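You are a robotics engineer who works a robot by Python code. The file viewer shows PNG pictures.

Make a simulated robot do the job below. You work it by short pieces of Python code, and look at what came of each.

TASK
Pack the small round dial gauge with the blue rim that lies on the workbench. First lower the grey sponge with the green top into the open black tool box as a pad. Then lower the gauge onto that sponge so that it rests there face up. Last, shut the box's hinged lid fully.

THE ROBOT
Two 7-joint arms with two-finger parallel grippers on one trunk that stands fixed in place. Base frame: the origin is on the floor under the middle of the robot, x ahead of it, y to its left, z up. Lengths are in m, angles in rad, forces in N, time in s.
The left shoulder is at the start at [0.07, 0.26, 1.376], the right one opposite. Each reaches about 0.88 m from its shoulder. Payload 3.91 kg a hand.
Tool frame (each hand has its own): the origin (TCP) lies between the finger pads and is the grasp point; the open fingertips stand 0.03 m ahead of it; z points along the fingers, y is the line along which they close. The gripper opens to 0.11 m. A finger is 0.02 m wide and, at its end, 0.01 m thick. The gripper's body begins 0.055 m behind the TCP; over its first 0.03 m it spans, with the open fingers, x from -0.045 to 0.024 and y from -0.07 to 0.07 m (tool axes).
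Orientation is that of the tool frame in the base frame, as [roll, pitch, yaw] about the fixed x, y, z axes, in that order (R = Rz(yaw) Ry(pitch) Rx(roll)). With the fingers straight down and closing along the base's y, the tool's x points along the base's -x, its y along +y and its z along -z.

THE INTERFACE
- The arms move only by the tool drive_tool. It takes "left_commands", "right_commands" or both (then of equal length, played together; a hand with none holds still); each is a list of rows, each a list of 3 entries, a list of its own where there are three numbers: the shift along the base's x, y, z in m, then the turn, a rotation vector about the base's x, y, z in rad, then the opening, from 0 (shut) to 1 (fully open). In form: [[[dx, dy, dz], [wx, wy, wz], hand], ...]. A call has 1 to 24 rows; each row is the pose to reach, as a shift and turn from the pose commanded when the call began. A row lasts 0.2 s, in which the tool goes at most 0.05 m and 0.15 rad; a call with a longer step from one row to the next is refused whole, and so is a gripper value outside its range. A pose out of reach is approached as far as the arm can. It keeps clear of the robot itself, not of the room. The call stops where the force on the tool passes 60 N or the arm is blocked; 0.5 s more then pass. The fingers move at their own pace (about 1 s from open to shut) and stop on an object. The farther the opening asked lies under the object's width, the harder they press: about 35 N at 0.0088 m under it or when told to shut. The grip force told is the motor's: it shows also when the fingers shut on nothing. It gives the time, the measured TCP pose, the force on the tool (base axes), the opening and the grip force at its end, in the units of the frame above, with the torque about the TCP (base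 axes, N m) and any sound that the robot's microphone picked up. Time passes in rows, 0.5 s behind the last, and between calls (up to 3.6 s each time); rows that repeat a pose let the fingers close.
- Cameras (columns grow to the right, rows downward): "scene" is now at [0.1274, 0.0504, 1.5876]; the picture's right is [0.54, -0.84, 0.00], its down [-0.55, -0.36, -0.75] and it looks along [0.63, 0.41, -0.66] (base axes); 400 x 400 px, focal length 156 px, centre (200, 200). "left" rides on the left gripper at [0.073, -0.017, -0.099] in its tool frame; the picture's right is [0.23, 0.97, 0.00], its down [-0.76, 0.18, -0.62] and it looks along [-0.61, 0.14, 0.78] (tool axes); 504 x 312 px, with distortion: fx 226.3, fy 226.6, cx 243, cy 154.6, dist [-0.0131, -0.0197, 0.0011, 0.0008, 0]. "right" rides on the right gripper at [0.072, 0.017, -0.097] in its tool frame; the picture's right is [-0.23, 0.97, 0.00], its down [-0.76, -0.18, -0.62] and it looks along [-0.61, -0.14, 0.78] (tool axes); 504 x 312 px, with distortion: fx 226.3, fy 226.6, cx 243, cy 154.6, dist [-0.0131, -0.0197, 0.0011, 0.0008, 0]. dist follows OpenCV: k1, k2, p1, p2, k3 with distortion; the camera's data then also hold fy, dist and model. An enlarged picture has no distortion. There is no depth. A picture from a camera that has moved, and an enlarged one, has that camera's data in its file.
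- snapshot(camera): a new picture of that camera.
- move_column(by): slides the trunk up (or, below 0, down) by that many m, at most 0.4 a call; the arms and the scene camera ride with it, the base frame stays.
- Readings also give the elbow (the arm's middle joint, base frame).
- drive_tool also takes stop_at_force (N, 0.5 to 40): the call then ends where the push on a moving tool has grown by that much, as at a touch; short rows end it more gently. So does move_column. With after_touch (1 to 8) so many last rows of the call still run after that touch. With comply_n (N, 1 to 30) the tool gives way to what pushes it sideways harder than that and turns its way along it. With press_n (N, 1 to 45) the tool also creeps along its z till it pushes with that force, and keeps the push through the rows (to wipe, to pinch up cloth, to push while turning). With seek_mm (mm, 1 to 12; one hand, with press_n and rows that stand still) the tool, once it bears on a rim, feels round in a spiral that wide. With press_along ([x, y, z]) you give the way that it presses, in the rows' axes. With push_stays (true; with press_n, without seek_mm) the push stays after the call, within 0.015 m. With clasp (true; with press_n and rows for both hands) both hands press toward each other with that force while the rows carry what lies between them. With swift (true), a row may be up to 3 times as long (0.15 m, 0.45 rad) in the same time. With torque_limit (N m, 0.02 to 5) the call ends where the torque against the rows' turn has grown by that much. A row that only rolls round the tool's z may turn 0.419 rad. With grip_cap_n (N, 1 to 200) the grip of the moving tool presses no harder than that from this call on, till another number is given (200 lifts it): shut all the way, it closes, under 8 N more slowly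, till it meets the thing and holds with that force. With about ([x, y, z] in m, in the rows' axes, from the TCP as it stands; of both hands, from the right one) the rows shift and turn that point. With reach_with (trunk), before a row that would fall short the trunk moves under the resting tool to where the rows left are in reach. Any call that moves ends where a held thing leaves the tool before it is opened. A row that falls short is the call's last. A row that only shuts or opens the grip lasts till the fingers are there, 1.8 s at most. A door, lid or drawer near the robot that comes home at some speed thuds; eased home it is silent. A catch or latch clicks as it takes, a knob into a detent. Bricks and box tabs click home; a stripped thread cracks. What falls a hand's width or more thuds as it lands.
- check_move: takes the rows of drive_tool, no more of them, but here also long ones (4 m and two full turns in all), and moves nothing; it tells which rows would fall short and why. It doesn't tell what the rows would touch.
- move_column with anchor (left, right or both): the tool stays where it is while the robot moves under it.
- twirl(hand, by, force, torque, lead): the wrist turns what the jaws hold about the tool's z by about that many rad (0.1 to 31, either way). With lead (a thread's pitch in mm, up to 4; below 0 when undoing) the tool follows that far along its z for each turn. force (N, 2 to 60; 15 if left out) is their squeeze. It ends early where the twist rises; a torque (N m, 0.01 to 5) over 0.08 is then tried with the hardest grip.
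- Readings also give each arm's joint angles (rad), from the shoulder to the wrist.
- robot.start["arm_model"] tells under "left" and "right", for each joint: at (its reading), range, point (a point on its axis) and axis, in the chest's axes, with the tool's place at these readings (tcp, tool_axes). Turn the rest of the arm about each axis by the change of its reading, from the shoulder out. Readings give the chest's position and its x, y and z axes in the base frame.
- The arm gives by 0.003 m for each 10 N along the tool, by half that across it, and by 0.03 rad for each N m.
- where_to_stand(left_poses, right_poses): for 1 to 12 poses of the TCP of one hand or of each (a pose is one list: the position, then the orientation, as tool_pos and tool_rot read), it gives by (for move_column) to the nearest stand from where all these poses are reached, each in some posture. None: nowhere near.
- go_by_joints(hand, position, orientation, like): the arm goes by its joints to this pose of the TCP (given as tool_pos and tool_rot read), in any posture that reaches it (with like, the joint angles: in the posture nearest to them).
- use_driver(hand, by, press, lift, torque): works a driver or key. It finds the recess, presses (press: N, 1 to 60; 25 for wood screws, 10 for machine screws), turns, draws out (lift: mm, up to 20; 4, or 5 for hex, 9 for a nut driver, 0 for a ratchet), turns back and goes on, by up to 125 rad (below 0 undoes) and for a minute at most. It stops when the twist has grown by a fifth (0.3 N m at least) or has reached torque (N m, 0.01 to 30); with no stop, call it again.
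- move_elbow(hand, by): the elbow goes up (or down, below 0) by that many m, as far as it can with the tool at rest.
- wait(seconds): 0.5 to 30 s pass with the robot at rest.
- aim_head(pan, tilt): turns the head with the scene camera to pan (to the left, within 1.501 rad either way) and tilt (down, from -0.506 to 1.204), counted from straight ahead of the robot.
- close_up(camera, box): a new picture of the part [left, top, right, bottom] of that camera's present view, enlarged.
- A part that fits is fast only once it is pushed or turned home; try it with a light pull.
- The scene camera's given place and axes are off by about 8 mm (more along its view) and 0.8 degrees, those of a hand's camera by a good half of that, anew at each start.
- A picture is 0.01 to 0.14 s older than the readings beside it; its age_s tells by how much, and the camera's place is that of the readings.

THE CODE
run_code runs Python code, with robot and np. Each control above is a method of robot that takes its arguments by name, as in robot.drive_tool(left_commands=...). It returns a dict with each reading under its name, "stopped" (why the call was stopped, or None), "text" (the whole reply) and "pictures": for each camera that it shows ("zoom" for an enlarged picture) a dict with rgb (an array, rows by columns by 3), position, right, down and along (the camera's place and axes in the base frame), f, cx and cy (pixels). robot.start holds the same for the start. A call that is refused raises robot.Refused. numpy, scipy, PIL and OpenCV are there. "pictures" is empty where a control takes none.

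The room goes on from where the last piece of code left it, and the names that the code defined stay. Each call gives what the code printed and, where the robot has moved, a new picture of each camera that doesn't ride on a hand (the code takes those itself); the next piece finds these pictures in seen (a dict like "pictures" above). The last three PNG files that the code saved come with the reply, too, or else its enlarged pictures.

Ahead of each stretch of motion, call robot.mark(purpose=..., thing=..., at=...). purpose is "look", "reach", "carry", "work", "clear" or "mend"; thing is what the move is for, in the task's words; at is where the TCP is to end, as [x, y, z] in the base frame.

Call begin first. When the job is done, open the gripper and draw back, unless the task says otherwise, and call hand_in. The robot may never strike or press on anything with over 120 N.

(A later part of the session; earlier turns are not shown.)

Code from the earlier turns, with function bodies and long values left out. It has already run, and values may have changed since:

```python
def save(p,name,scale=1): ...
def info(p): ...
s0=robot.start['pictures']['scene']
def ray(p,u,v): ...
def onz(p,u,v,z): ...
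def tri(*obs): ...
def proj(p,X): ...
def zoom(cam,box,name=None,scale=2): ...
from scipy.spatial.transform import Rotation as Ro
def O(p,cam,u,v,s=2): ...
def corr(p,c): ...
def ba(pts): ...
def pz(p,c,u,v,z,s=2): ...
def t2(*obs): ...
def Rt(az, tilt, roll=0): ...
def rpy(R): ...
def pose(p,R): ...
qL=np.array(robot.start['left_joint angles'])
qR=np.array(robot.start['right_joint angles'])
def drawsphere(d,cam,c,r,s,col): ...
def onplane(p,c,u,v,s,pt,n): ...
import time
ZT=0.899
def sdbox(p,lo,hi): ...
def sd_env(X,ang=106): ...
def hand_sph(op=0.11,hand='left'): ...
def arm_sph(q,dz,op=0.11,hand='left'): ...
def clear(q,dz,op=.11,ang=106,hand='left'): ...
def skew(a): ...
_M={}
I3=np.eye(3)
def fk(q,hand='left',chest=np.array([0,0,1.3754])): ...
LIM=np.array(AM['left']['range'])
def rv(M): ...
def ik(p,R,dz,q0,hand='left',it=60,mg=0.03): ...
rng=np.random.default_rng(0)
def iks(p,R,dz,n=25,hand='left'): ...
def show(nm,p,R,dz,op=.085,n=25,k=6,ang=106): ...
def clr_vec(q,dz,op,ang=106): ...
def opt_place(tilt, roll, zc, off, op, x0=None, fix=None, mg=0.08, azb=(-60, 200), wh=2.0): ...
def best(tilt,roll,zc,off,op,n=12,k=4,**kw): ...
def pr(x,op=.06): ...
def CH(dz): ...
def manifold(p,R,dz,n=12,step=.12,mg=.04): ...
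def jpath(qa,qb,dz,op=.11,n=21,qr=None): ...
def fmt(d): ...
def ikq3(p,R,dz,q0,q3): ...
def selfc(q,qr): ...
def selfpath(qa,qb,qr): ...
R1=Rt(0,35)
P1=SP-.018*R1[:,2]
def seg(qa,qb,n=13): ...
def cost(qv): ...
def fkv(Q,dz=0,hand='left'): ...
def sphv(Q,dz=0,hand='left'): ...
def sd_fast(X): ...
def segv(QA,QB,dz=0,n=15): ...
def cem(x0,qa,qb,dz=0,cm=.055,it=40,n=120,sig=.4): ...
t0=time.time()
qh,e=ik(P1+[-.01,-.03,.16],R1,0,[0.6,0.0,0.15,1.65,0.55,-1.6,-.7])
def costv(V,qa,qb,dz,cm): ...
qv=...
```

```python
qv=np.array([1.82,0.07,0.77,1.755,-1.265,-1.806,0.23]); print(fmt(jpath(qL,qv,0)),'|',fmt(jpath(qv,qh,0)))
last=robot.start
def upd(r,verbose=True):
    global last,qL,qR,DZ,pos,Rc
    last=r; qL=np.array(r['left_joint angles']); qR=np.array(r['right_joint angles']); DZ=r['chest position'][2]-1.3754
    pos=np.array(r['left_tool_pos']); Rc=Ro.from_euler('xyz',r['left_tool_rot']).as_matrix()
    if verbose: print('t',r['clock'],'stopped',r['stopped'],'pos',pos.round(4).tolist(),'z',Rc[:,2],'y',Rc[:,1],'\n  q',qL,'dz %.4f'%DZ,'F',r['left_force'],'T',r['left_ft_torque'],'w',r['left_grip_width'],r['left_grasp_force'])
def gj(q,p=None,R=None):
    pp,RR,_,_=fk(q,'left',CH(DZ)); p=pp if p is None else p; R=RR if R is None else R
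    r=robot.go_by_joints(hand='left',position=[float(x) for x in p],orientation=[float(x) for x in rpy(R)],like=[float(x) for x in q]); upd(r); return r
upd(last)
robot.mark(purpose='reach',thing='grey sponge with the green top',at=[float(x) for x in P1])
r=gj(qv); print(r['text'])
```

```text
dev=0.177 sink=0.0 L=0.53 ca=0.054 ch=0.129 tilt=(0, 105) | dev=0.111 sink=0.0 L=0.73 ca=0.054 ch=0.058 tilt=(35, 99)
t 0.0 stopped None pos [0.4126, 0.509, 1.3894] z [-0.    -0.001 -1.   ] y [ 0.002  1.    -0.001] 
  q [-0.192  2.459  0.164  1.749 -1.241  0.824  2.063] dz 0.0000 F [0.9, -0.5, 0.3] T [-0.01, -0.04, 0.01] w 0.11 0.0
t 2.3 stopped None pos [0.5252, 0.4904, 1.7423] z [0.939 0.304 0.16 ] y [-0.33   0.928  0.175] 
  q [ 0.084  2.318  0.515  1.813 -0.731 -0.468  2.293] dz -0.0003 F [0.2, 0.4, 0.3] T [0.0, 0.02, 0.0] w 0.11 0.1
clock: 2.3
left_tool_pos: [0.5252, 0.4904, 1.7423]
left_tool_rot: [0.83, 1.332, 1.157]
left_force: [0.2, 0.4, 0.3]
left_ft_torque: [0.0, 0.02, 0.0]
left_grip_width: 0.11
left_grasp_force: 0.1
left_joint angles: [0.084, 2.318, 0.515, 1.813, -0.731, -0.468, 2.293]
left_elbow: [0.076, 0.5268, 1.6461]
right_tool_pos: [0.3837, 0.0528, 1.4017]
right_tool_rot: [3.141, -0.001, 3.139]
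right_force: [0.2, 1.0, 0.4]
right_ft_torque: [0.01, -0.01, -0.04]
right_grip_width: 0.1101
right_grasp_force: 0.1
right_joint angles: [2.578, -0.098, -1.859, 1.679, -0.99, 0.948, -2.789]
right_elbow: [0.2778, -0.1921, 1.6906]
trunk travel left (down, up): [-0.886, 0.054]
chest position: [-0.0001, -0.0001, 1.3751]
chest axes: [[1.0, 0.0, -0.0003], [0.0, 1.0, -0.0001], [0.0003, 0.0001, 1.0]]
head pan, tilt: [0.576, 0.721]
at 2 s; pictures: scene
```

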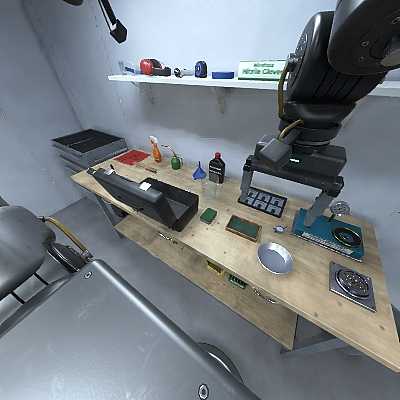

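```python
q0=np.array(robot.start['left_joint angles'])
print('minnorm from start',ik(pos,Rc,0,q0))
M=manifold(pos,Rc,0,n=40)
def dev2(qa,qb):
    T=np.linspace(0,1,31)[:,None]; p,R,ps=fkv(qa*(1-T)+qb*T); 
    w=rv(R[-1]@R[0].T); o=max(np.linalg.norm(rv(R[i]@(Ro.from_rotvec(w*T[i,0]).as_matrix()@R[0]).T)) for i in range(31))
    return np.array([np.linalg.norm(p-(p[0]*(1-T)+p[-1]*T),axis=1).max(),o])
for q in M[::4]: print(q,'%.2f %.2f | %.2f'%(np.linalg.norm(q-qv),np.abs(q-qv).max(),np.linalg.norm(q-q0)),segv(q0[None],q[None])[0][[0,1,3,4]],dev2(q0,q))
print(dev2(q0,qv),dev2(q0,qL))
```

```text
minnorm from start (array([ 0.112,  2.357,  0.435,  1.818, -0.675, -0.453,  2.319]), 0.0)
[ 2.316 -0.264  1.088  1.726  1.436 -0.797 -2.831] 4.26 3.06 | 6.95 [0.492 0.    0.08  0.038] [0.502 2.477]
[ 2.513 -0.315  1.415  1.761  1.209 -0.665 -2.938] 4.30 3.17 | 7.06 [0.552 0.    0.092 0.036] [0.562 2.628]
[ 1.693  0.541 -0.292  1.761  1.213 -1.794 -1.111] 3.05 2.48 | 5.51 [0.221 0.    0.088 0.213] [0.229 1.431]
[ 1.633  0.452 -0.101  1.804  0.84  -1.746 -0.914] 2.59 2.11 | 5.22 [0.195 0.    0.068 0.195] [0.203 1.333]
[ 1.603  0.369  0.071  1.831  0.457 -1.721 -0.703] 2.11 1.72 | 4.96 [0.174 0.    0.052 0.178] [0.182 1.225]
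[ 1.604  0.29   0.234  1.842  0.067 -1.712 -0.489] 1.64 1.33 | 4.75 [0.162 0.    0.043 0.163] [0.168 1.114]
[ 1.634  0.219  0.391  1.837 -0.324 -1.717 -0.274] 1.16 0.94 | 4.60 [0.159 0.    0.04  0.149] [0.162 1.004]
[ 1.692  0.155  0.543  1.815 -0.715 -1.736 -0.06 ] 0.69 0.55 | 4.51 [0.161 0.    0.044 0.133] [0.162 0.895]
[ 1.775  0.098  0.698  1.775 -1.102 -1.776  0.149] 0.21 0.16 | 4.49 [0.17  0.    0.046 0.119] [0.171 0.795]
[ 0.174  2.517  0.184  1.83  -0.475 -0.407  2.428] 4.06 2.45 | 1.54 [0.071 0.    0.125 0.297] [0.077 0.166]
[ 0.088  2.322  0.502  1.814 -0.721 -0.466  2.293] 3.81 2.25 | 1.48 [0.075 0.    0.125 0.297] [0.08  0.173]
[-0.077  2.183  0.853  1.796 -0.924 -0.535  2.182] 3.69 2.11 | 1.59 [0.084 0.    0.125 0.29 ] [0.089 0.208]
[-0.296  2.105  1.222  1.777 -1.088 -0.605  2.095] 3.71 2.12 | 1.82 [0.101 0.    0.125 0.278] [0.105 0.26 ]
[-0.538  2.079  1.597  1.758 -1.229 -0.676  2.022] 3.84 2.36 | 2.14 [0.123 0.    0.125 0.261] [0.125 0.323]
[-0.779  2.099  1.972  1.737 -1.369 -0.755  1.955] 4.05 2.60 | 2.50 [0.147 0.    0.125 0.242] [0.148 0.39 ]
[ 2.855  1.035 -1.934  1.778 -1.082 -0.602  2.098] 3.78 2.70 | 4.22 [0.178 0.064 0.053 0.297] [0.286 0.511]
[ 2.613  1.062 -1.56   1.759 -1.224 -0.673  2.025] 3.40 2.33 | 3.88 [0.174 0.038 0.079 0.297] [0.275 0.439]
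[ 2.371  1.045 -1.185  1.738 -1.363 -0.752  1.958] 3.03 1.95 | 3.59 [0.17  0.017 0.105 0.297] [0.263 0.373]
[0.177 0.759] [0.08  0.173]
at 2 s; pictures: none, as the robot has not moved
```

```python
def costv(V,qa,qb,dz,cm):
    h=lambda x:np.maximum(x,0)
    dev,sink,L,c,s0_,s1_,rot=segv(qa[None],V,dz).T
    J=L+.1*rot+.03*np.linalg.norm(V-qa,axis=1)+40*(h(dev-DEV)+h(sink-.02)+h(cm-c)+h(.13-s0_)+h(.08-s1_))
    dev,sink,L,c,s0_,s1_,rot=segv(V,qb[None],dz).T
    J+=L+.1*rot+.03*np.linalg.norm(V-qb,axis=1)+40*(h(.045-c)+h(.05-s0_))
    return J+5*h(np.maximum(LIM[:,0]+.3-V,V-LIM[:,1]+.3)).sum(1)+5*h(np.abs(V[:,5])-Q6)
for DEV,Q6,cm in((.12,1.4,.06),(.145,1.5,.06)):
  for x0 in([1.6,0.1,0,1.3,0,-1.2,0],[2.0,0.3,-1.8,1.2,-1.0,0,2.0],[1.8,.4,-.8,1.5,-.5,-1,.8]):
    f,x=cem(x0,qL,qh,cm=cm,sig=.3); p,R,ps,_=fk(x)
    print(round(f,2),x,p,R[:,2],R[:,0],'\n   ',segv(qL[None],x[None])[0],dev2(qL,x),segv(x[None],qh[None])[0])
```

```text
1.85 [ 1.761  0.153  0.77   2.212 -0.53  -1.294 -0.374] [0.298 0.564 1.784] [0.424 0.523 0.739] [ 0.634  0.411 -0.655] 
    [0.12  0.006 0.449 0.06  0.136 0.237 1.029] [0.185 0.314] [0.187 0.    0.926 0.045 0.128 0.104 1.99 ]
4.57 [ 1.398  1.792 -0.828  2.213 -0.14  -0.782  1.345] [0.431 0.582 1.623] [0.832 0.314 0.457] [ 0.314  0.413 -0.855] 
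    [0.077 0.    0.279 0.247 0.297 0.298 0.412] [0.103 0.12 ] [ 0.142  0.     0.739 -0.035  0.205  0.104  1.663]
4.57 [ 1.394  1.78  -0.788  2.213 -0.238 -0.762  1.447] [0.436 0.577 1.619] [0.855 0.297 0.425] [ 0.31   0.364 -0.878] 
    [0.082 0.    0.285 0.245 0.297 0.298 0.391] [0.107 0.129] [ 0.141  0.     0.735 -0.035  0.205  0.104  1.669]
1.82 [ 1.763  0.152  0.772  2.213 -0.755 -1.388 -0.249] [0.323 0.545 1.781] [0.517 0.497 0.697] [ 0.54   0.442 -0.716] 
    [0.145 0.02  0.463 0.06  0.136 0.237 0.928] [0.197 0.307] [0.176 0.    0.898 0.045 0.127 0.104 1.888]
4.57 [ 1.398  1.791 -0.823  2.213 -0.181 -0.754  1.387] [0.436 0.578 1.616] [0.853 0.293 0.433] [ 0.305  0.394 -0.867] 
    [0.081 0.    0.284 0.242 0.297 0.298 0.398] [0.106 0.125] [ 0.142  0.     0.734 -0.035  0.205  0.104  1.672]
1.82 [ 1.763  0.152  0.773  2.212 -0.746 -1.385 -0.257] [0.322 0.546 1.78 ] [0.515 0.499 0.697] [ 0.542  0.441 -0.715] 
    [0.144 0.02  0.463 0.06  0.136 0.237 0.933] [0.197 0.308] [0.176 0.    0.898 0.045 0.128 0.104 1.891]
at 2 s; pictures: none, as the robot has not moved
```

```python
def devv(QA,QB,n=11):
    T=np.linspace(0,1,n)[None,:,None]; Q=(QA[:,None]*(1-T)+QB[:,None]*T); m=len(Q); p=fkv(Q.reshape(-1,7))[0].reshape(m,n,3)
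    return np.linalg.norm(p-(p[:,:1]*(1-T)+p[:,-1:]*T),axis=2).max(1)
def costv(V,qa,qb,dz,cm):
    W=[qa[None]]+[V[:,i:i+7] for i in range(0,V.shape[1],7)]+[qb[None]]; J=0; h=lambda x:np.maximum(x,0)
    for a,b in zip(W[:-1],W[1:]):
        dev,sink,L,c,s0_,s1_,rot=segv(a,b,dz,11).T; dev=devv(a,b)
        J=J+L+.1*rot+.03*np.linalg.norm(b-a,axis=1)+30*(h(dev-.12)+h(sink-.015)+h(cm-c)+h(.08-s0_)+h(.05-s1_))
    k=V.shape[1]//7
    return J+5*h(np.maximum(np.tile(LIM[:,0],k)+.3-V,V-np.tile(LIM[:,1],k)+.3)).sum(1)+5*h(np.abs(V[:,5::7])-1.4).sum(1)
sols=[]
for x0 in ([1.9,0.9,-1.3,1.7,-0.8,-0.7,1.5, 1.3,0.05,0,1.2,0,-1.2,0],[2.1,0.6,-1.8,1.3,-0.8,-0.2,1.8, 1.3,0.05,-.2,1.,0,-1.2,0.2],[1.9,0.5,-.6,1.5,-0.3,-1.,.6, 1.2,0.05,0,1.3,0,-1.3,0.]):
    f,x=cem(x0,qL,qh,cm=.06,it=50,n=160,sig=.25); print(round(f,2)); sols.append(x)
    W=[qL,x[:7],x[7:],qh]
    for a,b in zip(W[:-1],W[1:]):
        p,R,ps,_=fk(b); print('   ',b,p,R[:,2],segv(a[None],b[None])[0],dev2(a,b))
```

```text
1.53
    [ 1.081  1.505 -0.271  2.111  0.026 -0.799  1.126] [0.425 0.545 1.73 ] [0.668 0.24  0.705] [0.044 0.005 0.188 0.244 0.297 0.298 0.632] [0.077 0.049]
    [ 1.53   0.045  0.549  2.057 -0.571 -1.399 -0.113] [0.497 0.447 1.748] [0.814 0.264 0.517] [0.034 0.    0.152 0.059 0.1   0.228 0.514] [0.054 0.208]
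    [ 0.567  0.067 -0.012  1.713  0.6   -1.688 -0.581] [0.652 0.324 1.09 ] [ 0.574  0.    -0.819] [0.115 0.    0.737 0.059 0.1   0.104 1.531] [0.118 0.052]
1.5
    [ 1.016  1.637 -0.176  2.055 -0.231 -0.552  1.425] [0.431 0.546 1.724] [0.793 0.101 0.601] [0.037 0.004 0.172 0.294 0.297 0.298 0.523] [0.069 0.062]
    [ 1.555  0.007  0.668  2.089 -1.162 -1.396  0.356] [0.505 0.418 1.729] [0.828 0.22  0.517] [0.026 0.    0.166 0.06  0.09  0.224 0.485] [0.056 0.205]
    [ 0.567  0.067 -0.012  1.713  0.6   -1.688 -0.581] [0.652 0.324 1.09 ] [ 0.574  0.    -0.819] [0.113 0.    0.713 0.059 0.09  0.104 1.521] [0.12  0.056]
1.53
    [ 1.146  1.395 -0.261  2.114  0.012 -0.939  0.975] [0.426 0.551 1.732] [0.637 0.339 0.692] [0.053 0.009 0.215 0.207 0.297 0.298 0.637] [0.092 0.076]
    [ 1.51   0.051  0.522  2.079 -0.353 -1.4   -0.292] [0.489 0.461 1.743] [0.802 0.297 0.519] [0.035 0.    0.14  0.06  0.101 0.229 0.436] [0.049 0.172]
    [ 0.567  0.067 -0.012  1.713  0.6   -1.688 -0.581] [0.652 0.324 1.09 ] [ 0.574  0.    -0.819] [0.116 0.    0.738 0.059 0.101 0.104 1.543] [0.118 0.065]
at 2 s; pictures: none, as the robot has not moved
```

```python
for q in M[::4]: print(q,segv(qL[None],q[None])[0][[1,3,4]],dev2(qL,q),segv(q[None],qh[None])[0][[0,3,4]])
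print()
for pp,RR in (([.62,.36,1.62],Rt(10,90)),([.70,.33,1.55],Rt(5,75))):
    print(pp)
    for q in manifold(pp,RR,0,n=40)[::5]: print(q,segv(qL[None],q[None])[0][[0,1,3,4]],dev2(qL,q),segv(q[None],qh[None])[0][[0,3,4]])
```

```text
[ 2.316 -0.264  1.088  1.726  1.436 -0.797 -2.831] [0.212 0.087 0.038] [0.598 1.55 ] [0.124 0.073 0.031]
[ 2.513 -0.315  1.415  1.761  1.209 -0.665 -2.938] [0.265 0.104 0.036] [0.663 1.699] [0.127 0.07  0.029]
[ 1.693  0.541 -0.292  1.761  1.213 -1.794 -1.111] [0.075 0.095 0.213] [0.332 0.897] [ 0.103 -0.008  0.176]
[ 1.633  0.452 -0.101  1.804  0.84  -1.746 -0.914] [0.073 0.075 0.195] [0.314 0.819] [0.102 0.    0.176]
[ 1.603  0.369  0.071  1.831  0.457 -1.721 -0.703] [0.075 0.061 0.178] [0.304 0.751] [0.103 0.011 0.167]
[ 1.604  0.29   0.234  1.842  0.067 -1.712 -0.489] [0.082 0.053 0.163] [0.301 0.696] [0.104 0.023 0.155]
[ 1.634  0.219  0.391  1.837 -0.324 -1.717 -0.274] [0.091 0.051 0.149] [0.306 0.659] [0.106 0.035 0.14 ]
[ 1.692  0.155  0.543  1.815 -0.715 -1.736 -0.06 ] [0.103 0.05  0.133] [0.319 0.645] [0.108 0.046 0.126]
[ 1.775  0.098  0.698  1.775 -1.102 -1.776  0.149] [0.118 0.056 0.119] [0.339 0.658] [0.11  0.051 0.114]
[ 0.174  2.517  0.184  1.83  -0.475 -0.407  2.428] [0.001 0.38  0.294] [0.006 0.007] [ 0.327 -0.069  0.205]
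[ 0.088  2.322  0.502  1.814 -0.721 -0.466  2.293] [0.    0.38  0.297] [0. 0.] [ 0.345 -0.076  0.205]
[-0.077  2.183  0.853  1.796 -0.924 -0.535  2.182] [0.    0.35  0.294] [0.005 0.007] [ 0.378 -0.067  0.205]
[-0.296  2.105  1.222  1.777 -1.088 -0.605  2.095] [0.    0.322 0.284] [0.02  0.027] [ 0.421 -0.077  0.205]
[-0.538  2.079  1.597  1.758 -1.229 -0.676  2.022] [0.    0.298 0.271] [0.04  0.055] [ 0.471 -0.075  0.205]
[-0.779  2.099  1.972  1.737 -1.369 -0.755  1.955] [0.    0.275 0.255] [0.064 0.087] [ 0.519 -0.079  0.205]
[ 2.855  1.035 -1.934  1.778 -1.082 -0.602  2.098] [0.203 0.22  0.297] [0.327 0.631] [0.295 0.003 0.082]
[ 2.613  1.062 -1.56   1.759 -1.224 -0.673  2.025] [0.187 0.234 0.297] [0.322 0.594] [ 0.25  -0.012  0.117]
[ 2.371  1.045 -1.185  1.738 -1.363 -0.752  1.958] [0.172 0.229 0.297] [0.315 0.567] [ 0.212 -0.023  0.15 ]

[0.62, 0.36, 1.62]
[ 1.515  0.502 -0.661  1.859  1.395 -1.796 -0.683] [0.272 0.04  0.056 0.129] [0.34  0.849] [ 0.061 -0.01   0.121]
[ 1.393  0.388 -0.387  1.906  0.939 -1.726 -0.481] [0.257 0.042 0.02  0.134] [0.319 0.749] [0.06  0.001 0.129]
[ 1.326  0.274 -0.151  1.935  0.461 -1.694 -0.245] [ 0.254  0.049 -0.004  0.145] [0.309 0.662] [0.06  0.018 0.14 ]
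[ 1.31   0.159  0.069  1.943 -0.026 -1.685  0.   ] [ 0.262  0.061 -0.018  0.135] [0.31  0.599] [0.062 0.043 0.135]
[ 1.344  0.047  0.283  1.932 -0.515 -1.696  0.246] [ 0.277  0.075 -0.025  0.104] [0.321 0.571] [0.064 0.067 0.104]
[ 1.425 -0.061  0.501  1.901 -1.    -1.733  0.485] [ 0.299  0.089 -0.019  0.071] [0.341 0.585] [0.066 0.07  0.071]
[ 2.87   0.637 -2.512  1.922 -0.719 -0.599  2.767] [0.326 0.176 0.164 0.177] [0.332 0.836] [ 0.352  0.038 -0.011]
[ 2.646  0.8   -2.081  1.902 -0.987 -0.675  2.637] [0.327 0.158 0.173 0.177] [0.338 0.744] [0.27  0.013 0.031]
[ 2.367  0.866 -1.627  1.88  -1.214 -0.759  2.532] [0.323 0.143 0.181 0.177] [0.341 0.684] [ 0.204 -0.002  0.073]
[ 2.081  0.843 -1.169  1.854 -1.436 -0.857  2.444] [0.318 0.133 0.174 0.177] [0.34  0.649] [ 0.154 -0.018  0.102]
[-0.445  2.366  0.973  1.906 -0.938 -0.659  2.66 ] [0.009 0.    0.306 0.177] [0.01  0.013] [ 0.462 -0.079  0.177]
[-0.717  2.282  1.424  1.884 -1.171 -0.742  2.552] [0.016 0.    0.282 0.177] [0.025 0.037] [ 0.513 -0.072  0.177]
[-1.005  2.288  1.883  1.859 -1.39  -0.836  2.46 ] [0.036 0.    0.244 0.174] [0.052 0.079] [ 0.568 -0.084  0.177]
[0.7, 0.33, 1.55]
[ 2.651  0.534 -2.499  1.674 -0.617 -0.323  2.697] [0.351 0.164 0.14  0.173] [0.353 0.886] [0.352 0.042 0.027]
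[ 2.453  0.684 -2.072  1.645 -0.882 -0.429  2.519] [0.354 0.142 0.146 0.182] [0.36  0.784] [0.263 0.02  0.062]
[ 2.204  0.746 -1.623  1.611 -1.107 -0.558  2.367] [0.354 0.126 0.155 0.191] [0.367 0.718] [0.188 0.001 0.094]
[ 1.95   0.725 -1.167  1.572 -1.312 -0.712  2.229] [0.354 0.116 0.142 0.191] [0.372 0.685] [ 0.131 -0.01   0.125]
[ 1.415  0.228 -0.393  1.572  1.311 -1.75  -0.912] [0.342 0.056 0.004 0.124] [0.416 0.962] [0.044 0.039 0.124]
[ 1.338  0.177 -0.226  1.649  0.847 -1.701 -0.598] [ 0.325  0.052 -0.014  0.127] [0.389 0.855] [0.043 0.045 0.127]
[ 1.293  0.125 -0.06   1.691  0.371 -1.681 -0.284] [ 0.32   0.055 -0.026  0.124] [0.375 0.769] [0.043 0.055 0.124]
[ 1.286  0.07   0.109  1.7   -0.111 -1.677  0.026] [ 0.325  0.063 -0.033  0.113] [0.373 0.711] [0.043 0.065 0.113]
[ 1.318  0.019  0.273  1.676 -0.592 -1.688  0.338] [ 0.337  0.073 -0.033  0.099] [0.381 0.69 ] [0.045 0.071 0.099]
[ 1.384 -0.023  0.427  1.618 -1.065 -1.718  0.656] [ 0.356  0.089 -0.024  0.084] [0.398 0.712] [0.048 0.07  0.084]
[-0.564  2.536  0.816  1.663 -0.733 -0.364  2.62 ] [0.021 0.    0.299 0.176] [0.023 0.028] [ 0.516 -0.084  0.176]
[-0.788  2.422  1.254  1.631 -0.98  -0.48   2.454] [0.026 0.    0.274 0.187] [0.026 0.051] [ 0.564 -0.073  0.187]
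[-1.044  2.394  1.708  1.595 -1.193 -0.618  2.309] [0.043 0.    0.235 0.187] [0.043 0.092] [ 0.617 -0.084  0.191]
at 2 s; pictures: none, as the robot has not moved
```

```python
qa=np.array([1.146,1.395,-0.261,2.114,0.012,-0.939,0.975]); qb=np.array([1.53,0.045,0.549,2.057,-0.5,-1.399,-0.17])
print(fmt(jpath(qL,qa,0)),'|',fmt(jpath(qa,qb,0)),'|',fmt(jpath(qb,qh,0)))
r=gj(qa)
if np.abs(qL-qa).max()<0.25:
    r=gj(qb)
```

```text
dev=0.053 sink=0.009 L=0.22 ca=0.21 ch=0.339 tilt=(99, 134) | dev=0.034 sink=0.0 L=0.15 ca=0.063 ch=0.343 tilt=(121, 135) | dev=0.116 sink=0.0 L=0.74 ca=0.06 ch=0.058 tilt=(35, 121)
Traceback (most recent call last):
  File "code31", line 3, in <module>
    r=gj(qa)
  File "code26", line 10, in gj
    r=robot.go_by_joints(hand='left',position=[float(x) for x in p],orientation=[float(x) for x in rpy(R)],like=[float(x) for x in q]); upd(r); return r
Refused: it found no way there; nothing moved
at 2 s; pictures: scene
```

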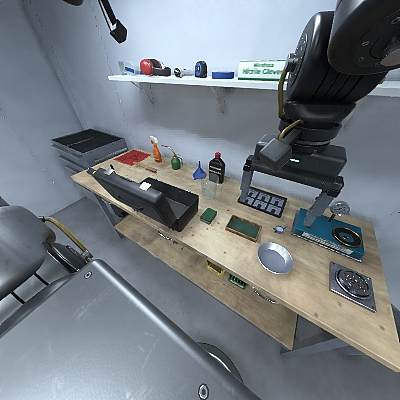

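```python
def row(p,R,op=1,p0=None,R0=None):
    p0=pos if p0 is None else p0; R0=Rc if R0 is None else R0
    return [[float(x) for x in np.array(p)-p0],[float(x) for x in Ro.from_matrix(R@R0.T).as_rotvec()],float(op)]
def cm_(*prs): return robot.check_move(left_commands=[row(p,R) for p,R in prs])['text']
for nm,q in(('qa',qa),('qb',qb),('qh',qh)):
    p,R,_,_=fk(q); print(nm,p,rpy(R),cm_((p,R)),robot.where_to_stand(left_poses=[pose(p,R)])['text'])
```

```text
qa [0.426 0.551 1.732] [0.057 0.805 0.569] every row is in reach by: 0.0
qb [0.495 0.454 1.747] [0.116 1.025 0.463] every row is in reach by: 0.0
qh [0.652 0.324 1.09 ] [-3.142  0.611 -3.142] left hand would fall short: row 1 (row 1: joint 1, 2 at its end (1 is at the shoulder); short by 0.009 m and 0.017 rad; another posture of the arm reaches the last pose; with reach_with the robot looks for a place from which the rows are in reach) by: 0.0
at 2 s; pictures: scene
```

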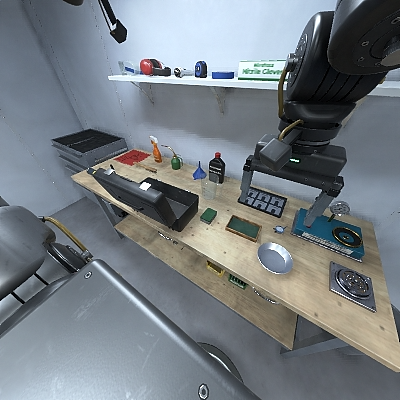

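```python
def simcart(q,wps,dz=0,step=.02):
    Q=[np.array(q,float)]; p0,R0,_,_=fk(q,'left',CH(dz)); err=0
    for p1,R1_ in wps:
        w=Ro.from_matrix(R1_@R0.T).as_rotvec(); n=int(max(np.linalg.norm(p1-p0)/step,np.linalg.norm(w)/(3*step)))+1
        for t in np.linspace(0,1,n+1)[1:]:
            qq,e=ik(p0+(p1-p0)*t,Ro.from_rotvec(w*t).as_matrix()@R0,dz,Q[-1],it=15); Q.append(qq); err=max(err,e)
        p0,R0=np.array(p1,float),R1_
    return np.array(Q),err
pa,Ra,_,_=fk(qa); pb,Rb,_,_=fk(qb); ph,Rh,_,_=fk(qh)
Q,e=simcart(qL,[(pa,Ra)]); print(Q[-1],e)
for q in manifold(pa,Ra,0,n=40)[::4]: print(q,fk(q)[2][3],segv(qL[None],q[None])[0][[0,1,3,4,5]])
print(robot.go_by_joints.__doc__)
```

```text
[ 0.263  1.713  0.336  2.112  0.282 -0.947  1.136] 0
[ 0.216  2.505 -0.522  2.089  1.049 -1.057  1.596] [0.033 0.497 1.67 ] [0.02  0.    0.332 0.29  0.298]
[ 0.345  2.241 -0.309  2.1    0.783 -1.005  1.437] [0.021 0.562 1.6  ] [0.014 0.    0.32  0.297 0.298]
[ 0.42   1.965 -0.081  2.108  0.521 -0.968  1.28 ] [0.04  0.61  1.519] [0.016 0.    0.31  0.297 0.298]
[ 0.33   1.745  0.235  2.112  0.314 -0.949  1.155] [0.075 0.631 1.454] [0.014 0.    0.297 0.297 0.298]
[ 0.051  1.666  0.601  2.113  0.232 -0.945  1.107] [0.093 0.635 1.43 ] [0.016 0.    0.282 0.297 0.298]
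[-0.268  1.64   0.956  2.113  0.198 -0.943  1.086] [0.101 0.636 1.42 ] [0.03  0.    0.274 0.291 0.298]
[-0.596  1.631  1.306  2.113  0.177 -0.942  1.074] [0.106 0.636 1.414] [0.058 0.    0.267 0.276 0.298]
[-0.925  1.629  1.655  2.113  0.159 -0.942  1.063] [0.11  0.636 1.409] [0.084 0.005 0.259 0.261 0.298]
[ 2.86   1.502 -2.172  2.113  0.198 -0.943  1.085] [0.101 0.636 1.42 ] [0.204 0.098 0.256 0.297 0.298]
[ 2.533  1.511 -1.822  2.113  0.177 -0.942  1.073] [0.106 0.636 1.414] [0.178 0.077 0.262 0.297 0.298]
[ 2.203  1.513 -1.473  2.113  0.158 -0.942  1.062] [0.111 0.636 1.409] [0.148 0.055 0.26  0.297 0.298]
[ 1.875  1.507 -1.124  2.114  0.139 -0.941  1.05 ] [0.116 0.636 1.404] [0.118 0.036 0.253 0.297 0.298]
[ 1.551  1.489 -0.771  2.114  0.111 -0.94   1.034] [0.123 0.635 1.397] [0.088 0.021 0.243 0.297 0.298]
[ 1.248  1.44  -0.41   2.114  0.057 -0.939  1.002] [0.137 0.633 1.383] [0.06  0.011 0.223 0.297 0.298]
[ 1.063  1.278 -0.059  2.114 -0.099 -0.94   0.909] [0.182 0.622 1.349] [0.051 0.009 0.167 0.297 0.298]
[ 1.093  1.007  0.192  2.111 -0.354 -0.952  0.757] [0.259 0.583 1.312] [0.066 0.019 0.086 0.297 0.298]
[ 1.203  0.732  0.403  2.105 -0.621 -0.98   0.596] [0.335 0.522 1.304] [0.089 0.031 0.036 0.269 0.298]
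[ 1.35   0.478  0.619  2.096 -0.886 -1.023  0.437] [0.395 0.45  1.328] [0.117 0.041 0.032 0.212 0.293]
[ 1.528  0.26   0.854  2.084 -1.147 -1.081  0.283] [0.43  0.38  1.381] [0.151 0.051 0.034 0.163 0.263]
[ 1.735  0.096  1.115  2.068 -1.405 -1.151  0.142] [0.437 0.324 1.45 ] [0.198 0.064 0.047 0.124 0.234]
None
at 2 s; pictures: none, as the robot has not moved
```

```python
print('wall',pz(s0,'S',610,462,ZT,2.5),pz(s0,'S',930,553,ZT,2.5),'near edge',pz(s0,'S',500,625,ZT,2.5),pz(s0,'S',900,860,ZT,2.5))
for x in(.9,.95,1.0): print(x,onplane(s0,'S',650,203,2.5,np.array([x,0,0]),np.array([1,0,0])),onplane(s0,'S',650,150,2.5,np.array([x+.03,0,0]),np.array([1,0,0])))
print(onplane(s0,'S',555,288,2.5,np.array([1.13,0,0]),np.array([1,0,0])),onplane(s0,'S',558,222,2.5,np.array([1.13,0,0]),np.array([1,0,0])))
def costv(V,qa,qb,dz,cm):
    W=[qa[None]]+[V[:,i:i+7] for i in range(0,V.shape[1],7)]+[qb[None]]; J=0; h=lambda x:np.maximum(x,0)
    for k,(a,b) in enumerate(zip(W[:-1],W[1:])):
        dev,sink,L,c,s0_,s1_,rot=segv(a,b,dz,11).T; dev=devv(a,b)
        J=J+L+.1*rot+.03*np.linalg.norm(b-a,axis=1)+30*((k<2)*(h(dev-.13)+h(sink-.02))+h(cm-c)+h(.08-s0_)+h(.05-s1_))
    k=V.shape[1]//7
    return J+5*h(np.maximum(np.tile(LIM[:,0],k)+.35-V,V-np.tile(LIM[:,1],k)+.35)).sum(1)+10*h(np.abs(V[:,5::7])-1.25).sum(1)+10*h(V[:,3::7]-1.8).sum(1)
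sols=[]
for x0 in ([1.2,1.4,-.3,1.8,0,-0.9,1, 1.6,0.05,.5,1.7,-.5,-1.2,0],[1.4,1.4,-.9,1.8,-0.8,-0.5,1.5, 1.8,0.1,-.5,1.2,0,-1.,0.4]):
    f,x=cem(x0,qL,qh,cm=.055,it=50,n=160,sig=.25); print(round(f,2)); sols.append(x)
    W=[qL,x[:7],x[7:],qh]
    for a,b in zip(W[:-1],W[1:]):
        p,R,ps,_=fk(b); print('   ',b,p,R[:,2],segv(a[None],b[None])[0],dev2(a,b))
```

```text
wall [1.103 0.302 0.899] [ 1.157 -0.446  0.899] near edge [0.467 0.28  0.899] [ 0.465 -0.339  0.899]
0.9 [0.9   0.275 1.532] [0.93  0.299 1.595]
0.95 [0.95  0.289 1.529] [0.98  0.315 1.596]
1.0 [1.    0.304 1.525] [1.03  0.33  1.597]
[1.13  0.542 1.337] [1.13  0.547 1.475]
1.56
    [ 1.001  1.587 -0.107  1.797 -0.365 -0.129  1.408] [0.46  0.587 1.718] [ 0.861 -0.076  0.503] [0.029 0.005 0.184 0.278 0.297 0.298 0.54 ] [0.077 0.121]
    [ 1.545  0.007  0.736  1.8   -1.099 -1.247  0.195] [0.595 0.418 1.716] [0.902 0.035 0.431] [0.035 0.    0.241 0.054 0.091 0.224 0.639] [0.078 0.278]
    [ 0.567  0.067 -0.012  1.713  0.6   -1.688 -0.581] [0.652 0.324 1.09 ] [ 0.574  0.    -0.819] [0.098 0.    0.676 0.055 0.091 0.104 1.422] [0.103 0.059]
1.59
    [ 1.19   1.135 -0.319  1.8    0.383 -0.757  0.523] [0.488 0.624 1.735] [0.518 0.469 0.716] [0.067 0.013 0.288 0.12  0.297 0.298 0.752] [0.123 0.101]
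    [ 1.491  0.1    0.413  1.779  0.43  -1.234 -0.808] [0.582 0.534 1.703] [0.854 0.407 0.326] [0.015 0.    0.154 0.055 0.114 0.235 0.694] [0.054 0.204]
    [ 0.567  0.067 -0.012  1.713  0.6   -1.688 -0.581] [0.652 0.324 1.09 ] [ 0.574  0.    -0.819] [0.095 0.    0.688 0.055 0.114 0.104 1.375] [0.095 0.064]
at 2 s; pictures: none, as the robot has not moved
```

```python
qa=np.array([1.12,1.32,-0.22,1.8,0.05,-0.52,0.88]); qb=np.array([1.53,0.05,0.56,1.78,-0.25,-1.22,-0.35])
print(fmt(jpath(qL,qa,0)),dev2(qL,qa),'|',fmt(jpath(qa,qb,0)),dev2(qa,qb),'|',fmt(jpath(qb,qh,0)))
try:
    r=gj(qa)
    if np.abs(qL-qa).max()<0.25:
        r=gj(qb)
except robot.Refused as e: print('refused',e)
```

```text
dev=0.046 sink=0.01 L=0.23 ca=0.183 ch=0.346 tilt=(99, 138) [0.1   0.019] | dev=0.023 sink=0.0 L=0.19 ca=0.058 ch=0.356 tilt=(117, 139) [0.062 0.243] | dev=0.101 sink=0.0 L=0.72 ca=0.058 ch=0.058 tilt=(35, 117)
refused it found no way there; nothing moved
at 2 s; pictures: scene
```

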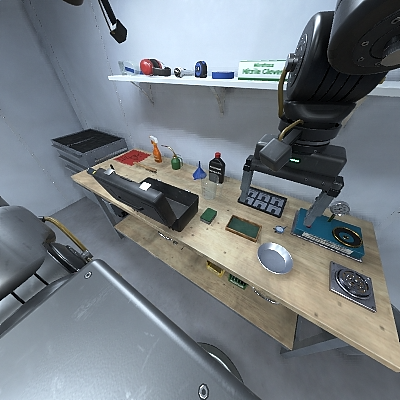

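```python
t0=time.time()
try:
    r=gj(qL,pos,Rc)
except robot.Refused as e: print('refused',e)
print(time.time()-t0)
```

```text
t 2.7 stopped None pos [0.5247, 0.4908, 1.7423] z [0.939 0.304 0.159] y [-0.33   0.928  0.174] 
  q [ 0.084  2.318  0.515  1.813 -0.73  -0.468  2.292] dz -0.0003 F [0.5, 0.5, 0.5] T [0.0, 0.0, 0.05] w 0.11 0.0
0.17950963973999023
at 3 s; pictures: scene
```

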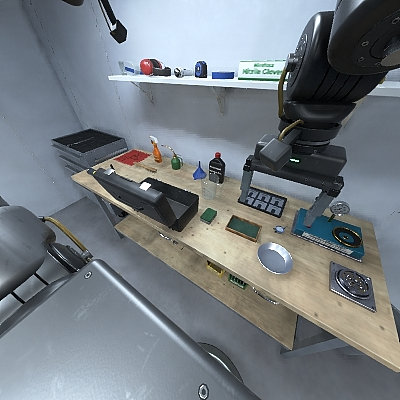

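```python
def PR(q,dz=0):
    p,R,_,_=fk(q,'left',CH(dz)); return p,R
ptest,Rtest=np.array([.72,.2,1.1]),Rt(-10,37)
def rep(Q,dz=0,op=.11,k=6):
    c=[clr_vec(q,dz,op) for q in Q]; s=np.min([selfc(q,qR) for q in Q[::2]],0)
    print('  clearance arm %.3f hand %.3f'%(min(x[0].min() for x in c),min(x[1].min() for x in c)),'self',s)
    for i in np.linspace(0,len(Q)-1,k).astype(int)[1:]:
        p,R,ps,_=fk(Q[i],'left',CH(dz)); print('    ',Q[i],p,ps[3],'%.3f'%c[i][0].min())
qa1=np.array([1.146,1.395,-0.261,2.114,0.012,-0.939,0.975]); qb1=np.array([1.53,0.045,0.549,2.057,-0.5,-1.399,-0.17])
paths={'direct':[PR(qh)],'a':[PR(qa1),PR(qb1),PR(qh)],
 'b':[([.50,.40,1.55],Rt(0,130)),([.56,.30,1.35],Rt(10,90)),PR(qh)],
 'c':[([.52,.36,1.45],Rt(0,90)),([.55,.29,1.25],Rt(5,70)),PR(qh)],
 'd':[([.45,.55,1.50],Rt(30,110)),([.53,.33,1.35],Rt(15,90)),PR(qh)]}
for k,w in paths.items():
    w=[(np.array(p,float),R) for p,R in w]; Q,e=simcart(qL,w); print(k,e,cm_(*w,(ptest,Rtest))); rep(Q)
```

```text
direct 0.024050384241377565 left hand would fall short: row 1, 2 (row 1: joint 1, 2 at its end (1 is at the shoulder); short by 0.009 m and 0.017 rad; another posture of the arm reaches the last pose; with reach_with the robot looks for a place from which the rows are in reach)
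  clearance arm 0.081 hand 0.063 self [0.183 0.224]
     [-0.02   2.314  0.482  2.028 -0.812 -0.503  2.502] [0.55  0.457 1.613] [0.103 0.529 1.642] 0.335
     [-0.23   2.348  0.462  2.142 -0.795 -0.539  2.657] [0.575 0.423 1.482] [0.159 0.52  1.637] 0.250
     [-0.522  2.406  0.47   2.134 -0.704 -0.557  2.721] [0.601 0.39  1.351] [0.238 0.503 1.613] 0.159
     [-0.848  2.486  0.502  1.996 -0.572 -0.498  2.703] [0.626 0.357 1.22 ] [0.32  0.479 1.56 ] 0.101
     [-1.122  2.536  0.532  1.782 -0.43  -0.314  2.614] [0.64  0.335 1.105] [0.37  0.462 1.49 ] 0.081
a 0.024050384241377495 left hand would fall short: row 3, 4 (row 3: joint 1, 2 at its end (1 is at the shoulder); short by 0.012 m and 0.017 rad; another posture of the arm reaches the last pose; with reach_with the robot looks for a place from which the rows are in reach)
  clearance arm 0.081 hand 0.063 self [0.174 0.209]
     [ 0.278  1.763  0.347  2.105  0.112 -0.964  1.303] [0.435 0.546 1.733] [0.075 0.629 1.463] 0.306
     [ 0.04   2.213  0.493  2.148 -0.574 -0.974  2.361] [0.508 0.443 1.691] [0.088 0.554 1.615] 0.332
     [-0.208  2.357  0.419  2.306 -0.744 -0.915  2.775] [0.553 0.406 1.503] [0.155 0.518 1.64 ] 0.236
     [-0.668  2.452  0.447  2.183 -0.596 -0.751  2.774] [0.602 0.365 1.296] [0.278 0.49  1.594] 0.114
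     [-1.122  2.536  0.532  1.782 -0.43  -0.314  2.614] [0.64  0.335 1.105] [0.37  0.462 1.49 ] 0.081
b 0.16599210656556213 left hand would fall short: row 2, 3, 4 (row 2: joint 1, 5 at its end (1 is at the shoulder); short by 0.198 m and 0.611 rad; another posture of the arm reaches the last pose; with reach_with the robot looks for a place from which the rows are in reach)
  clearance arm 0.032 hand 0.017 self [0.1  0.16]
     [-0.254  1.823  0.529  2.291  0.354 -0.958  1.424] [0.508 0.43  1.614] [0.123 0.622 1.475] 0.236
     [-1.122  1.98   0.785  2.458  1.436 -0.868  0.555] [0.523 0.376 1.49 ] [0.233 0.598 1.43 ] 0.087
     [-1.122  2.22   0.95   2.431 -0.087 -1.601  2.023] [0.56 0.3  1.35] [0.302 0.546 1.467] 0.135
     [-1.122  2.536  0.154  2.396  1.436 -1.37   1.176] [0.557 0.318 1.236] [0.366 0.471 1.484] 0.035
     [-1.122  2.536  0.532  1.782 -0.43  -0.314  2.614] [0.64  0.335 1.105] [0.37  0.462 1.49 ] 0.081
c 0.024050384241377655 left hand would fall short: row 2, 3, 4 (row 2: joint 2, 4, 7 at its end (1 is at the shoulder); short by 0.075 m and 0.122 rad; another posture of the arm reaches the last pose; with reach_with the robot looks for a place from which the rows are in reach)
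  clearance arm 0.079 hand 0.063 self [0.129 0.17 ]
     [ 0.054  2.208  0.487  2.165 -0.732 -0.65   2.482] [0.523 0.436 1.623] [0.084 0.555 1.613] 0.333
     [-0.184  2.099  0.481  2.445 -0.565 -0.937  2.496] [0.521 0.375 1.485] [0.134 0.579 1.57 ] 0.217
     [-0.547  2.521  0.171  2.483  0.009 -1.226  2.507] [0.54  0.322 1.341] [0.258 0.475 1.625] 0.126
     [-0.97   2.536  0.584  2.266 -0.666 -1.019  2.972] [0.578 0.3   1.206] [0.349 0.461 1.536] 0.088
     [-1.122  2.536  0.532  1.782 -0.43  -0.314  2.614] [0.64  0.335 1.105] [0.37  0.462 1.49 ] 0.081
d 0.020333562348970585 left hand would fall short: row 2, 3 (row 2: joint 4 at its end (1 is at the shoulder); short by 0.194 m and 0.314 rad; another posture of the arm reaches the last pose; with reach_with the robot looks for a place from which the rows are in reach)
  clearance arm 0.020 hand 0.058 self [0.12  0.003]
     [ 0.239  1.894  0.303  2.289 -0.736 -1.053  2.23 ] [0.477 0.528 1.587] [0.068 0.616 1.508] 0.275
     [ 0.364  0.905  0.213  2.483 -0.003 -1.299  0.718] [0.479 0.491 1.458] [0.18  0.562 1.173] 0.094
     [ 0.628 -0.371  0.593  2.483 -0.383 -1.322 -0.24 ] [0.538 0.354 1.358] [0.301 0.139 1.1  ] 0.096
     [ 0.633 -0.33   0.712  2.247 -1.007 -1.588  0.274] [0.587 0.327 1.228] [0.305 0.156 1.095] 0.045
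     [ 0.66  -0.114  0.565  1.667 -1.009 -1.715  0.442] [0.652 0.324 1.09 ] [0.322 0.233 1.093] 0.027
at 3 s; pictures: scene
```

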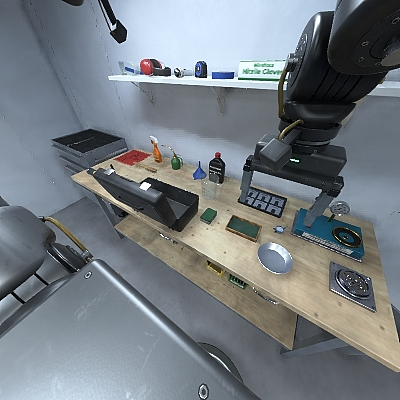

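```python
def fkj(Q,dz=0):
    Pp,A_,K,K2,at,tcp,TA=_M['left']; n=len(Q); R=np.tile(I3,(n,1,1)); t=np.zeros((n,3)); ps=np.zeros((n,7,3)); ax=np.zeros((n,7,3)); dq=Q-at; s=np.sin(dq); c=1-np.cos(dq)
    for i in range(7):
        ps[:,i]=R@Pp[i]+t; ax[:,i]=R@A_[i]; R=R@(I3+s[:,i,None,None]*K[i]+c[:,i,None,None]*K2[i]); t=ps[:,i]-R@Pp[i]
    p=R@tcp+t; J=np.concatenate([np.cross(ax,p[:,None]-ps),.3*ax],2).transpose(0,2,1)
    return p+CH(dz),R@TA,J
def simv(q,Ps,Rs,dz=0,ns=12,W=None,bias=None):
    # Ps: m,k,3  Rs: m,k,3,3
    m=len(Ps); Q=np.tile(q,(m,1)) if q.ndim==1 else q.copy(); p0,R0,_=fkj(Q,dz); out=[Q]; err=np.zeros(m); W=np.ones((m,7)) if W is None else W
    for k in range(Ps.shape[1]):
        w=Ro.from_matrix(Rs[:,k]@R0.transpose(0,2,1)).as_rotvec()
        for t in list(np.linspace(0,1,ns+1)[1:]):
            pt=p0+(Ps[:,k]-p0)*t; Rt_=Ro.from_rotvec(w*t).as_matrix()@R0
            for it in range(2):
                p,R,J=fkj(Q,dz); E=Rt_@R.transpose(0,2,1); e=np.c_[pt-p,.15*np.stack([E[:,2,1]-E[:,1,2],E[:,0,2]-E[:,2,0],E[:,1,0]-E[:,0,1]],1)]
                JT=J.transpose(0,2,1)*W[:,:,None]; Q=Q+np.clip((JT@np.linalg.solve(J@JT+1e-4*np.eye(6),e[...,None]))[...,0],-.4,.4)
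            err=np.maximum(err,np.linalg.norm(e,axis=1)); out.append(Q)
        p0,R0=Ps[:,k],Rs[:,k]
    return np.stack(out,1),err
def evalv(Q,dz=0):
    m,n,_=Q.shape; X,r,p,R=sphv(Q.reshape(-1,7),dz); Y,ry,_,_=sphv(qR[None],dz,'right'); Y=Y[0][7::2]; ry=ry[7::2]
    c=(sd_fast(X)-r).reshape(m,-1).min(1)
    s0_=(np.linalg.norm(X[:,::2,None]-Y,axis=3)-r[::2,None]-ry).reshape(m,-1).min(1)
    Xc=X[:,2:]-[0,0,dz]
    s1_=(np.minimum(np.linalg.norm(Xc-[.05,0,1.62],axis=2)-.14,sdbox(Xc,[-.12,-.16,.8],[.19,.16,1.46]))-r[2:]).reshape(m,-1).min(1)
    p=p.reshape(m,n,3); R=R.reshape(m,n,3,3); L=np.linalg.norm(np.diff(p,axis=1),axis=2).sum(1)
    rot=np.arccos(np.clip(((R[:,1:]*R[:,:-1]).sum((2,3))-1)/2,-1,1)).sum(1)
    mg=np.minimum(Q-LIM[:,0],LIM[:,1]-Q).min((1,2))
    return np.stack([L,rot,c,s0_,s1_,mg],1)
def gcem(f,x0,sig,it=30,n=100):
    m=np.array(x0,float); C=np.diag(np.array(sig,float)**2); bb=(1e9,m)
    for k in range(it):
        V=rng.multivariate_normal(m,C,n); V[0]=m; J=f(V); o=np.argsort(J); E=V[o[:n//5]]
        if J[o[0]]<bb[0]: bb=(J[o[0]],V[o[0]])
        C=.6*C+.4*((E-m).T@(E-m)/len(E)); m=E.mean(0)
    return bb
hh=lambda x:np.maximum(x,0)
def mkw(V,base,end):
    k=len(base); V=V.reshape(len(V),k,6)
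    Ps=np.array([b[0] for b in base])+V[:,:,:3]; Rs=Ro.from_rotvec(V[:,:,3:].reshape(-1,3)).as_matrix().reshape(-1,k,3,3)@np.array([b[1] for b in base])
    return np.concatenate([Ps,np.tile([e[0] for e in end],(len(V),1,1))],1),np.concatenate([Rs,np.tile([e[1] for e in end],(len(V),1,1,1))],1)
def f1(V):
    Ps,Rs=mkw(V,base,[PR(qh)]); Q,err=simv(qL,Ps,Rs,ns=10); L,rot,c,s0_,s1_,mg=evalv(Q).T
    return L+.12*rot+30*(hh(.06-c)+hh(.06-s0_)+hh(.04-s1_)+hh(err-.006))+6*hh(.15-mg)+.4*np.linalg.norm(Q[:,-1]-qh,axis=1)
t0=time.time(); sols=[]
for base in ([(np.array([.42,.56,1.62]),Rt(30,130)),(np.array([.50,.47,1.52]),Rt(25,100)),(np.array([.60,.33,1.3]),Rt(10,65))],
             [(np.array([.45,.55,1.5]),Rt(30,110)),(np.array([.55,.40,1.35]),Rt(15,85)),(np.array([.58,.30,1.2]),Rt(10,60))]):
    f,x=gcem(f1,np.zeros(18),[.03,.03,.04,.15,.15,.15]*3,it=45); Ps,Rs=mkw(x[None],base,[PR(qh)]); w=list(zip(Ps[0],Rs[0])); sols.append(w)
    print(f,time.time()-t0,Ps[0],Rs[0][:,:,2]); Q,e=simcart(qL,w); print(e,evalv(Q[None]),cm_(*w,(ptest,Rtest))); rep(Q,k=8)
```

```text
3.6845860718338814 2.6421926021575928 [[0.427 0.584 1.638]
 [0.5   0.497 1.519]
 [0.626 0.312 1.305]
 [0.652 0.324 1.09 ]] [[ 0.706  0.427  0.565]
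 [ 0.817  0.353  0.456]
 [ 0.92   0.196 -0.339]
 [ 0.574  0.    -0.819]]
0 [[0.863 2.384 0.005 0.185 0.082 0.131]] every row is in reach
  clearance arm 0.006 hand 0.058 self [0.12  0.041]
     [ 0.301  1.864  0.375  2.122 -0.512 -0.922  1.998] [0.466 0.547 1.68 ] [0.062 0.619 1.499] 0.315
     [ 0.478  1.121  0.357  2.286 -0.086 -1.021  0.932] [0.452 0.555 1.599] [0.167 0.605 1.252] 0.142
     [ 0.537  0.748  0.207  2.351  0.088 -1.041  0.253] [0.5   0.497 1.519] [0.236 0.522 1.156] 0.050
     [ 0.703  0.048  0.432  2.372 -0.335 -1.357 -0.112] [0.555 0.416 1.426] [0.335 0.291 1.106] 0.035
     [ 0.732 -0.016  0.414  2.257 -1.024 -1.572  0.546] [0.602 0.347 1.345] [0.344 0.266 1.113] 0.049
     [ 0.675 -0.129  0.453  2.032 -0.997 -1.68   0.474] [0.635 0.316 1.227] [0.327 0.225 1.099] 0.045
     [ 0.65  -0.109  0.544  1.675 -0.952 -1.71   0.405] [0.652 0.324 1.09 ] [0.32  0.235 1.091] 0.028
2.3806070647379025 5.492790222167969 [[0.516 0.547 1.526]
 [0.556 0.38  1.297]
 [0.595 0.337 1.252]
 [0.652 0.324 1.09 ]] [[ 0.896  0.248  0.369]
 [ 0.968  0.245 -0.052]
 [ 0.864 -0.044 -0.502]
 [ 0.574  0.    -0.819]]
0 [[0.757 2.132 0.017 0.246 0.084 0.119]] left hand would fall short: row 3, 4 (row 3: the arm would meet the robot's body; short by 0.006 m and 0.052 rad; another posture of the arm reaches the last pose; with reach_with the robot looks for a place from which the rows are in reach)
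  clearance arm 0.016 hand 0.041 self [0.145 0.078]
     [ 0.123  1.86   0.383  2.116 -0.418 -0.821  1.997] [0.52  0.523 1.617] [0.084 0.619 1.497] 0.293
     [ 0.143  1.344  0.237  2.25   0.005 -0.882  1.343] [0.521 0.525 1.496] [0.111 0.63  1.303] 0.153
     [ 0.353  1.029 -0.097  2.379  0.074 -1.138  0.963] [0.54  0.447 1.389] [0.167 0.583 1.201] 0.068
     [ 0.365  0.131  0.148  2.378  0.145 -1.285 -0.032] [0.559 0.377 1.293] [0.232 0.314 1.037] 0.047
     [ 0.529  0.25  -0.116  2.286  0.812 -1.639 -0.225] [0.582 0.352 1.267] [0.282 0.35  1.074] 0.047
     [ 0.582  0.148 -0.049  2.079  0.868 -1.801 -0.41 ] [0.61  0.334 1.208] [0.302 0.314 1.08 ] 0.059
     [ 0.58   0.088 -0.066  1.699  0.752 -1.696 -0.679] [0.652 0.324 1.09 ] [0.303 0.291 1.077] 0.076
at 3 s; pictures: scene
```

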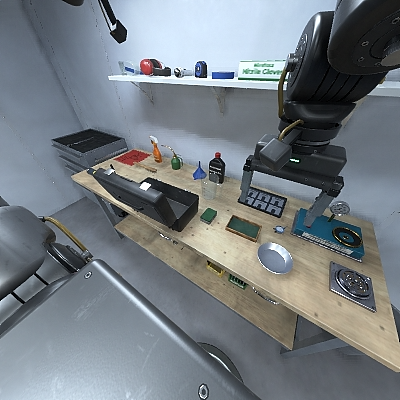

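```python
L1=robot.snapshot(camera='left')['pictures']['left']; save(L1,'a.png',2)
for q6 in(-1.2,-1.5,-1.8):
    q=qL.copy(); w=[]
    for t in np.linspace(0,1,6)[1:]:
        q[5]=qL[5]+(q6-qL[5])*t*1.15; w.append(PR(q))
    Q,e=simcart(qL,w); print(Q[-1],cm_(*w))
```

```text
[ 0.093  2.36   0.477  1.808 -0.794 -1.295  2.4  ] every row is in reach
[ 0.049  2.305  0.591  1.8   -0.871 -1.663  2.38 ] every row is in reach
[ 0.145  2.386  0.344  1.829 -0.497 -1.977  2.194] every row is in reach
at 3 s; pictures: scene, a.png
```

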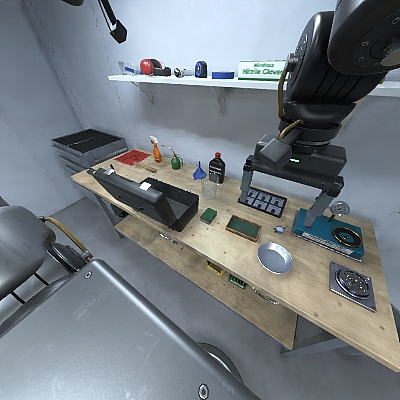

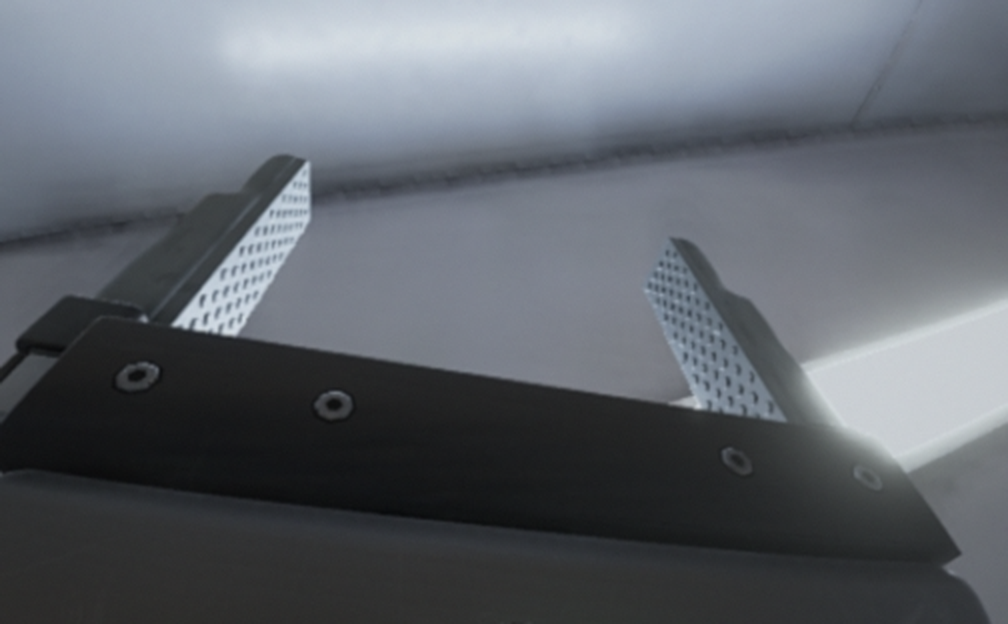

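```python
for q5,q7 in((0,0),(.6,-.6),(1.0,-1.2),(-1.26,.23)):
  for q6 in(-1.3,-1.5,-1.7,-1.9):
    tq=qL.copy(); tq[4:]=q5,q6,q7; mid=tq.copy(); mid[5]=-.8
    w=[PR(qL+(mid-qL)*t) for t in(.25,.5,.75,1)]+[PR(tq)]
    Q,e=simcart(qL,w); print(Q[-1],cm_(*w)[:125])
```

```text
[ 0.147  2.432  0.416  1.808 -0.292 -1.29   0.389] every row is in reach
[ 0.069  2.326  0.617  1.803 -0.412 -1.499  0.325] every row is in reach
[ 0.007  2.265  0.737  1.803 -0.411 -1.707  0.236] every row is in reach
[-0.024  2.237  0.79   1.805 -0.38  -1.91   0.177] left hand would fall short: row 5 (row 5: the arm would meet the robot's body; short by 0.03 m and 0.192 rad; another posture
[ 0.178  2.391  0.398  1.825  0.379 -1.324 -0.297] every row is in reach
[ 0.108  2.309  0.549  1.826  0.352 -1.501 -0.401] every row is in reach
[ 0.074  2.291  0.579  1.821  0.456 -1.694 -0.517] every row is in reach
[ 0.082  2.315  0.522  1.814  0.589 -1.899 -0.595] left hand would fall short: row 5 (row 5: the arm would meet the robot's body; short by 0.032 m and 0.192 rad; another postur
[ 0.194  2.39   0.351  1.828  0.851 -1.344 -0.936] every row is in reach
[ 0.112  2.309  0.515  1.827  0.854 -1.502 -1.073] every row is in reach
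[ 0.087  2.346  0.469  1.801  1.11  -1.712 -1.262] every row is in reach
[ 0.121  2.443  0.305  1.771  1.333 -1.969 -1.334] every row is in reach
[ 0.124  2.536  0.227  1.816 -1.237 -1.178  0.528] every row is in reach
[ 0.058  2.337  0.533  1.796 -1.384 -1.495  0.357] left hand would fall short: row 5 (row 5: joint 2, 5 at its end (1 is at the shoulder); short by 0.014 m and 0.087 rad; anoth
[ 0.022  2.287  0.632  1.79  -1.426 -1.729  0.316] left hand would fall short: row 5 (row 5: joint 2, 5 at its end (1 is at the shoulder); short by 0.071 m and 0.489 rad; anoth
[ 0.006  2.265  0.676  1.788 -1.436 -1.944  0.293] left hand would fall short: row 5 (row 5: joint 2, 5 at its end (1 is at the shoulder); short by 0.122 m and 0.873 rad; anoth
at 3 s; pictures: scene
```

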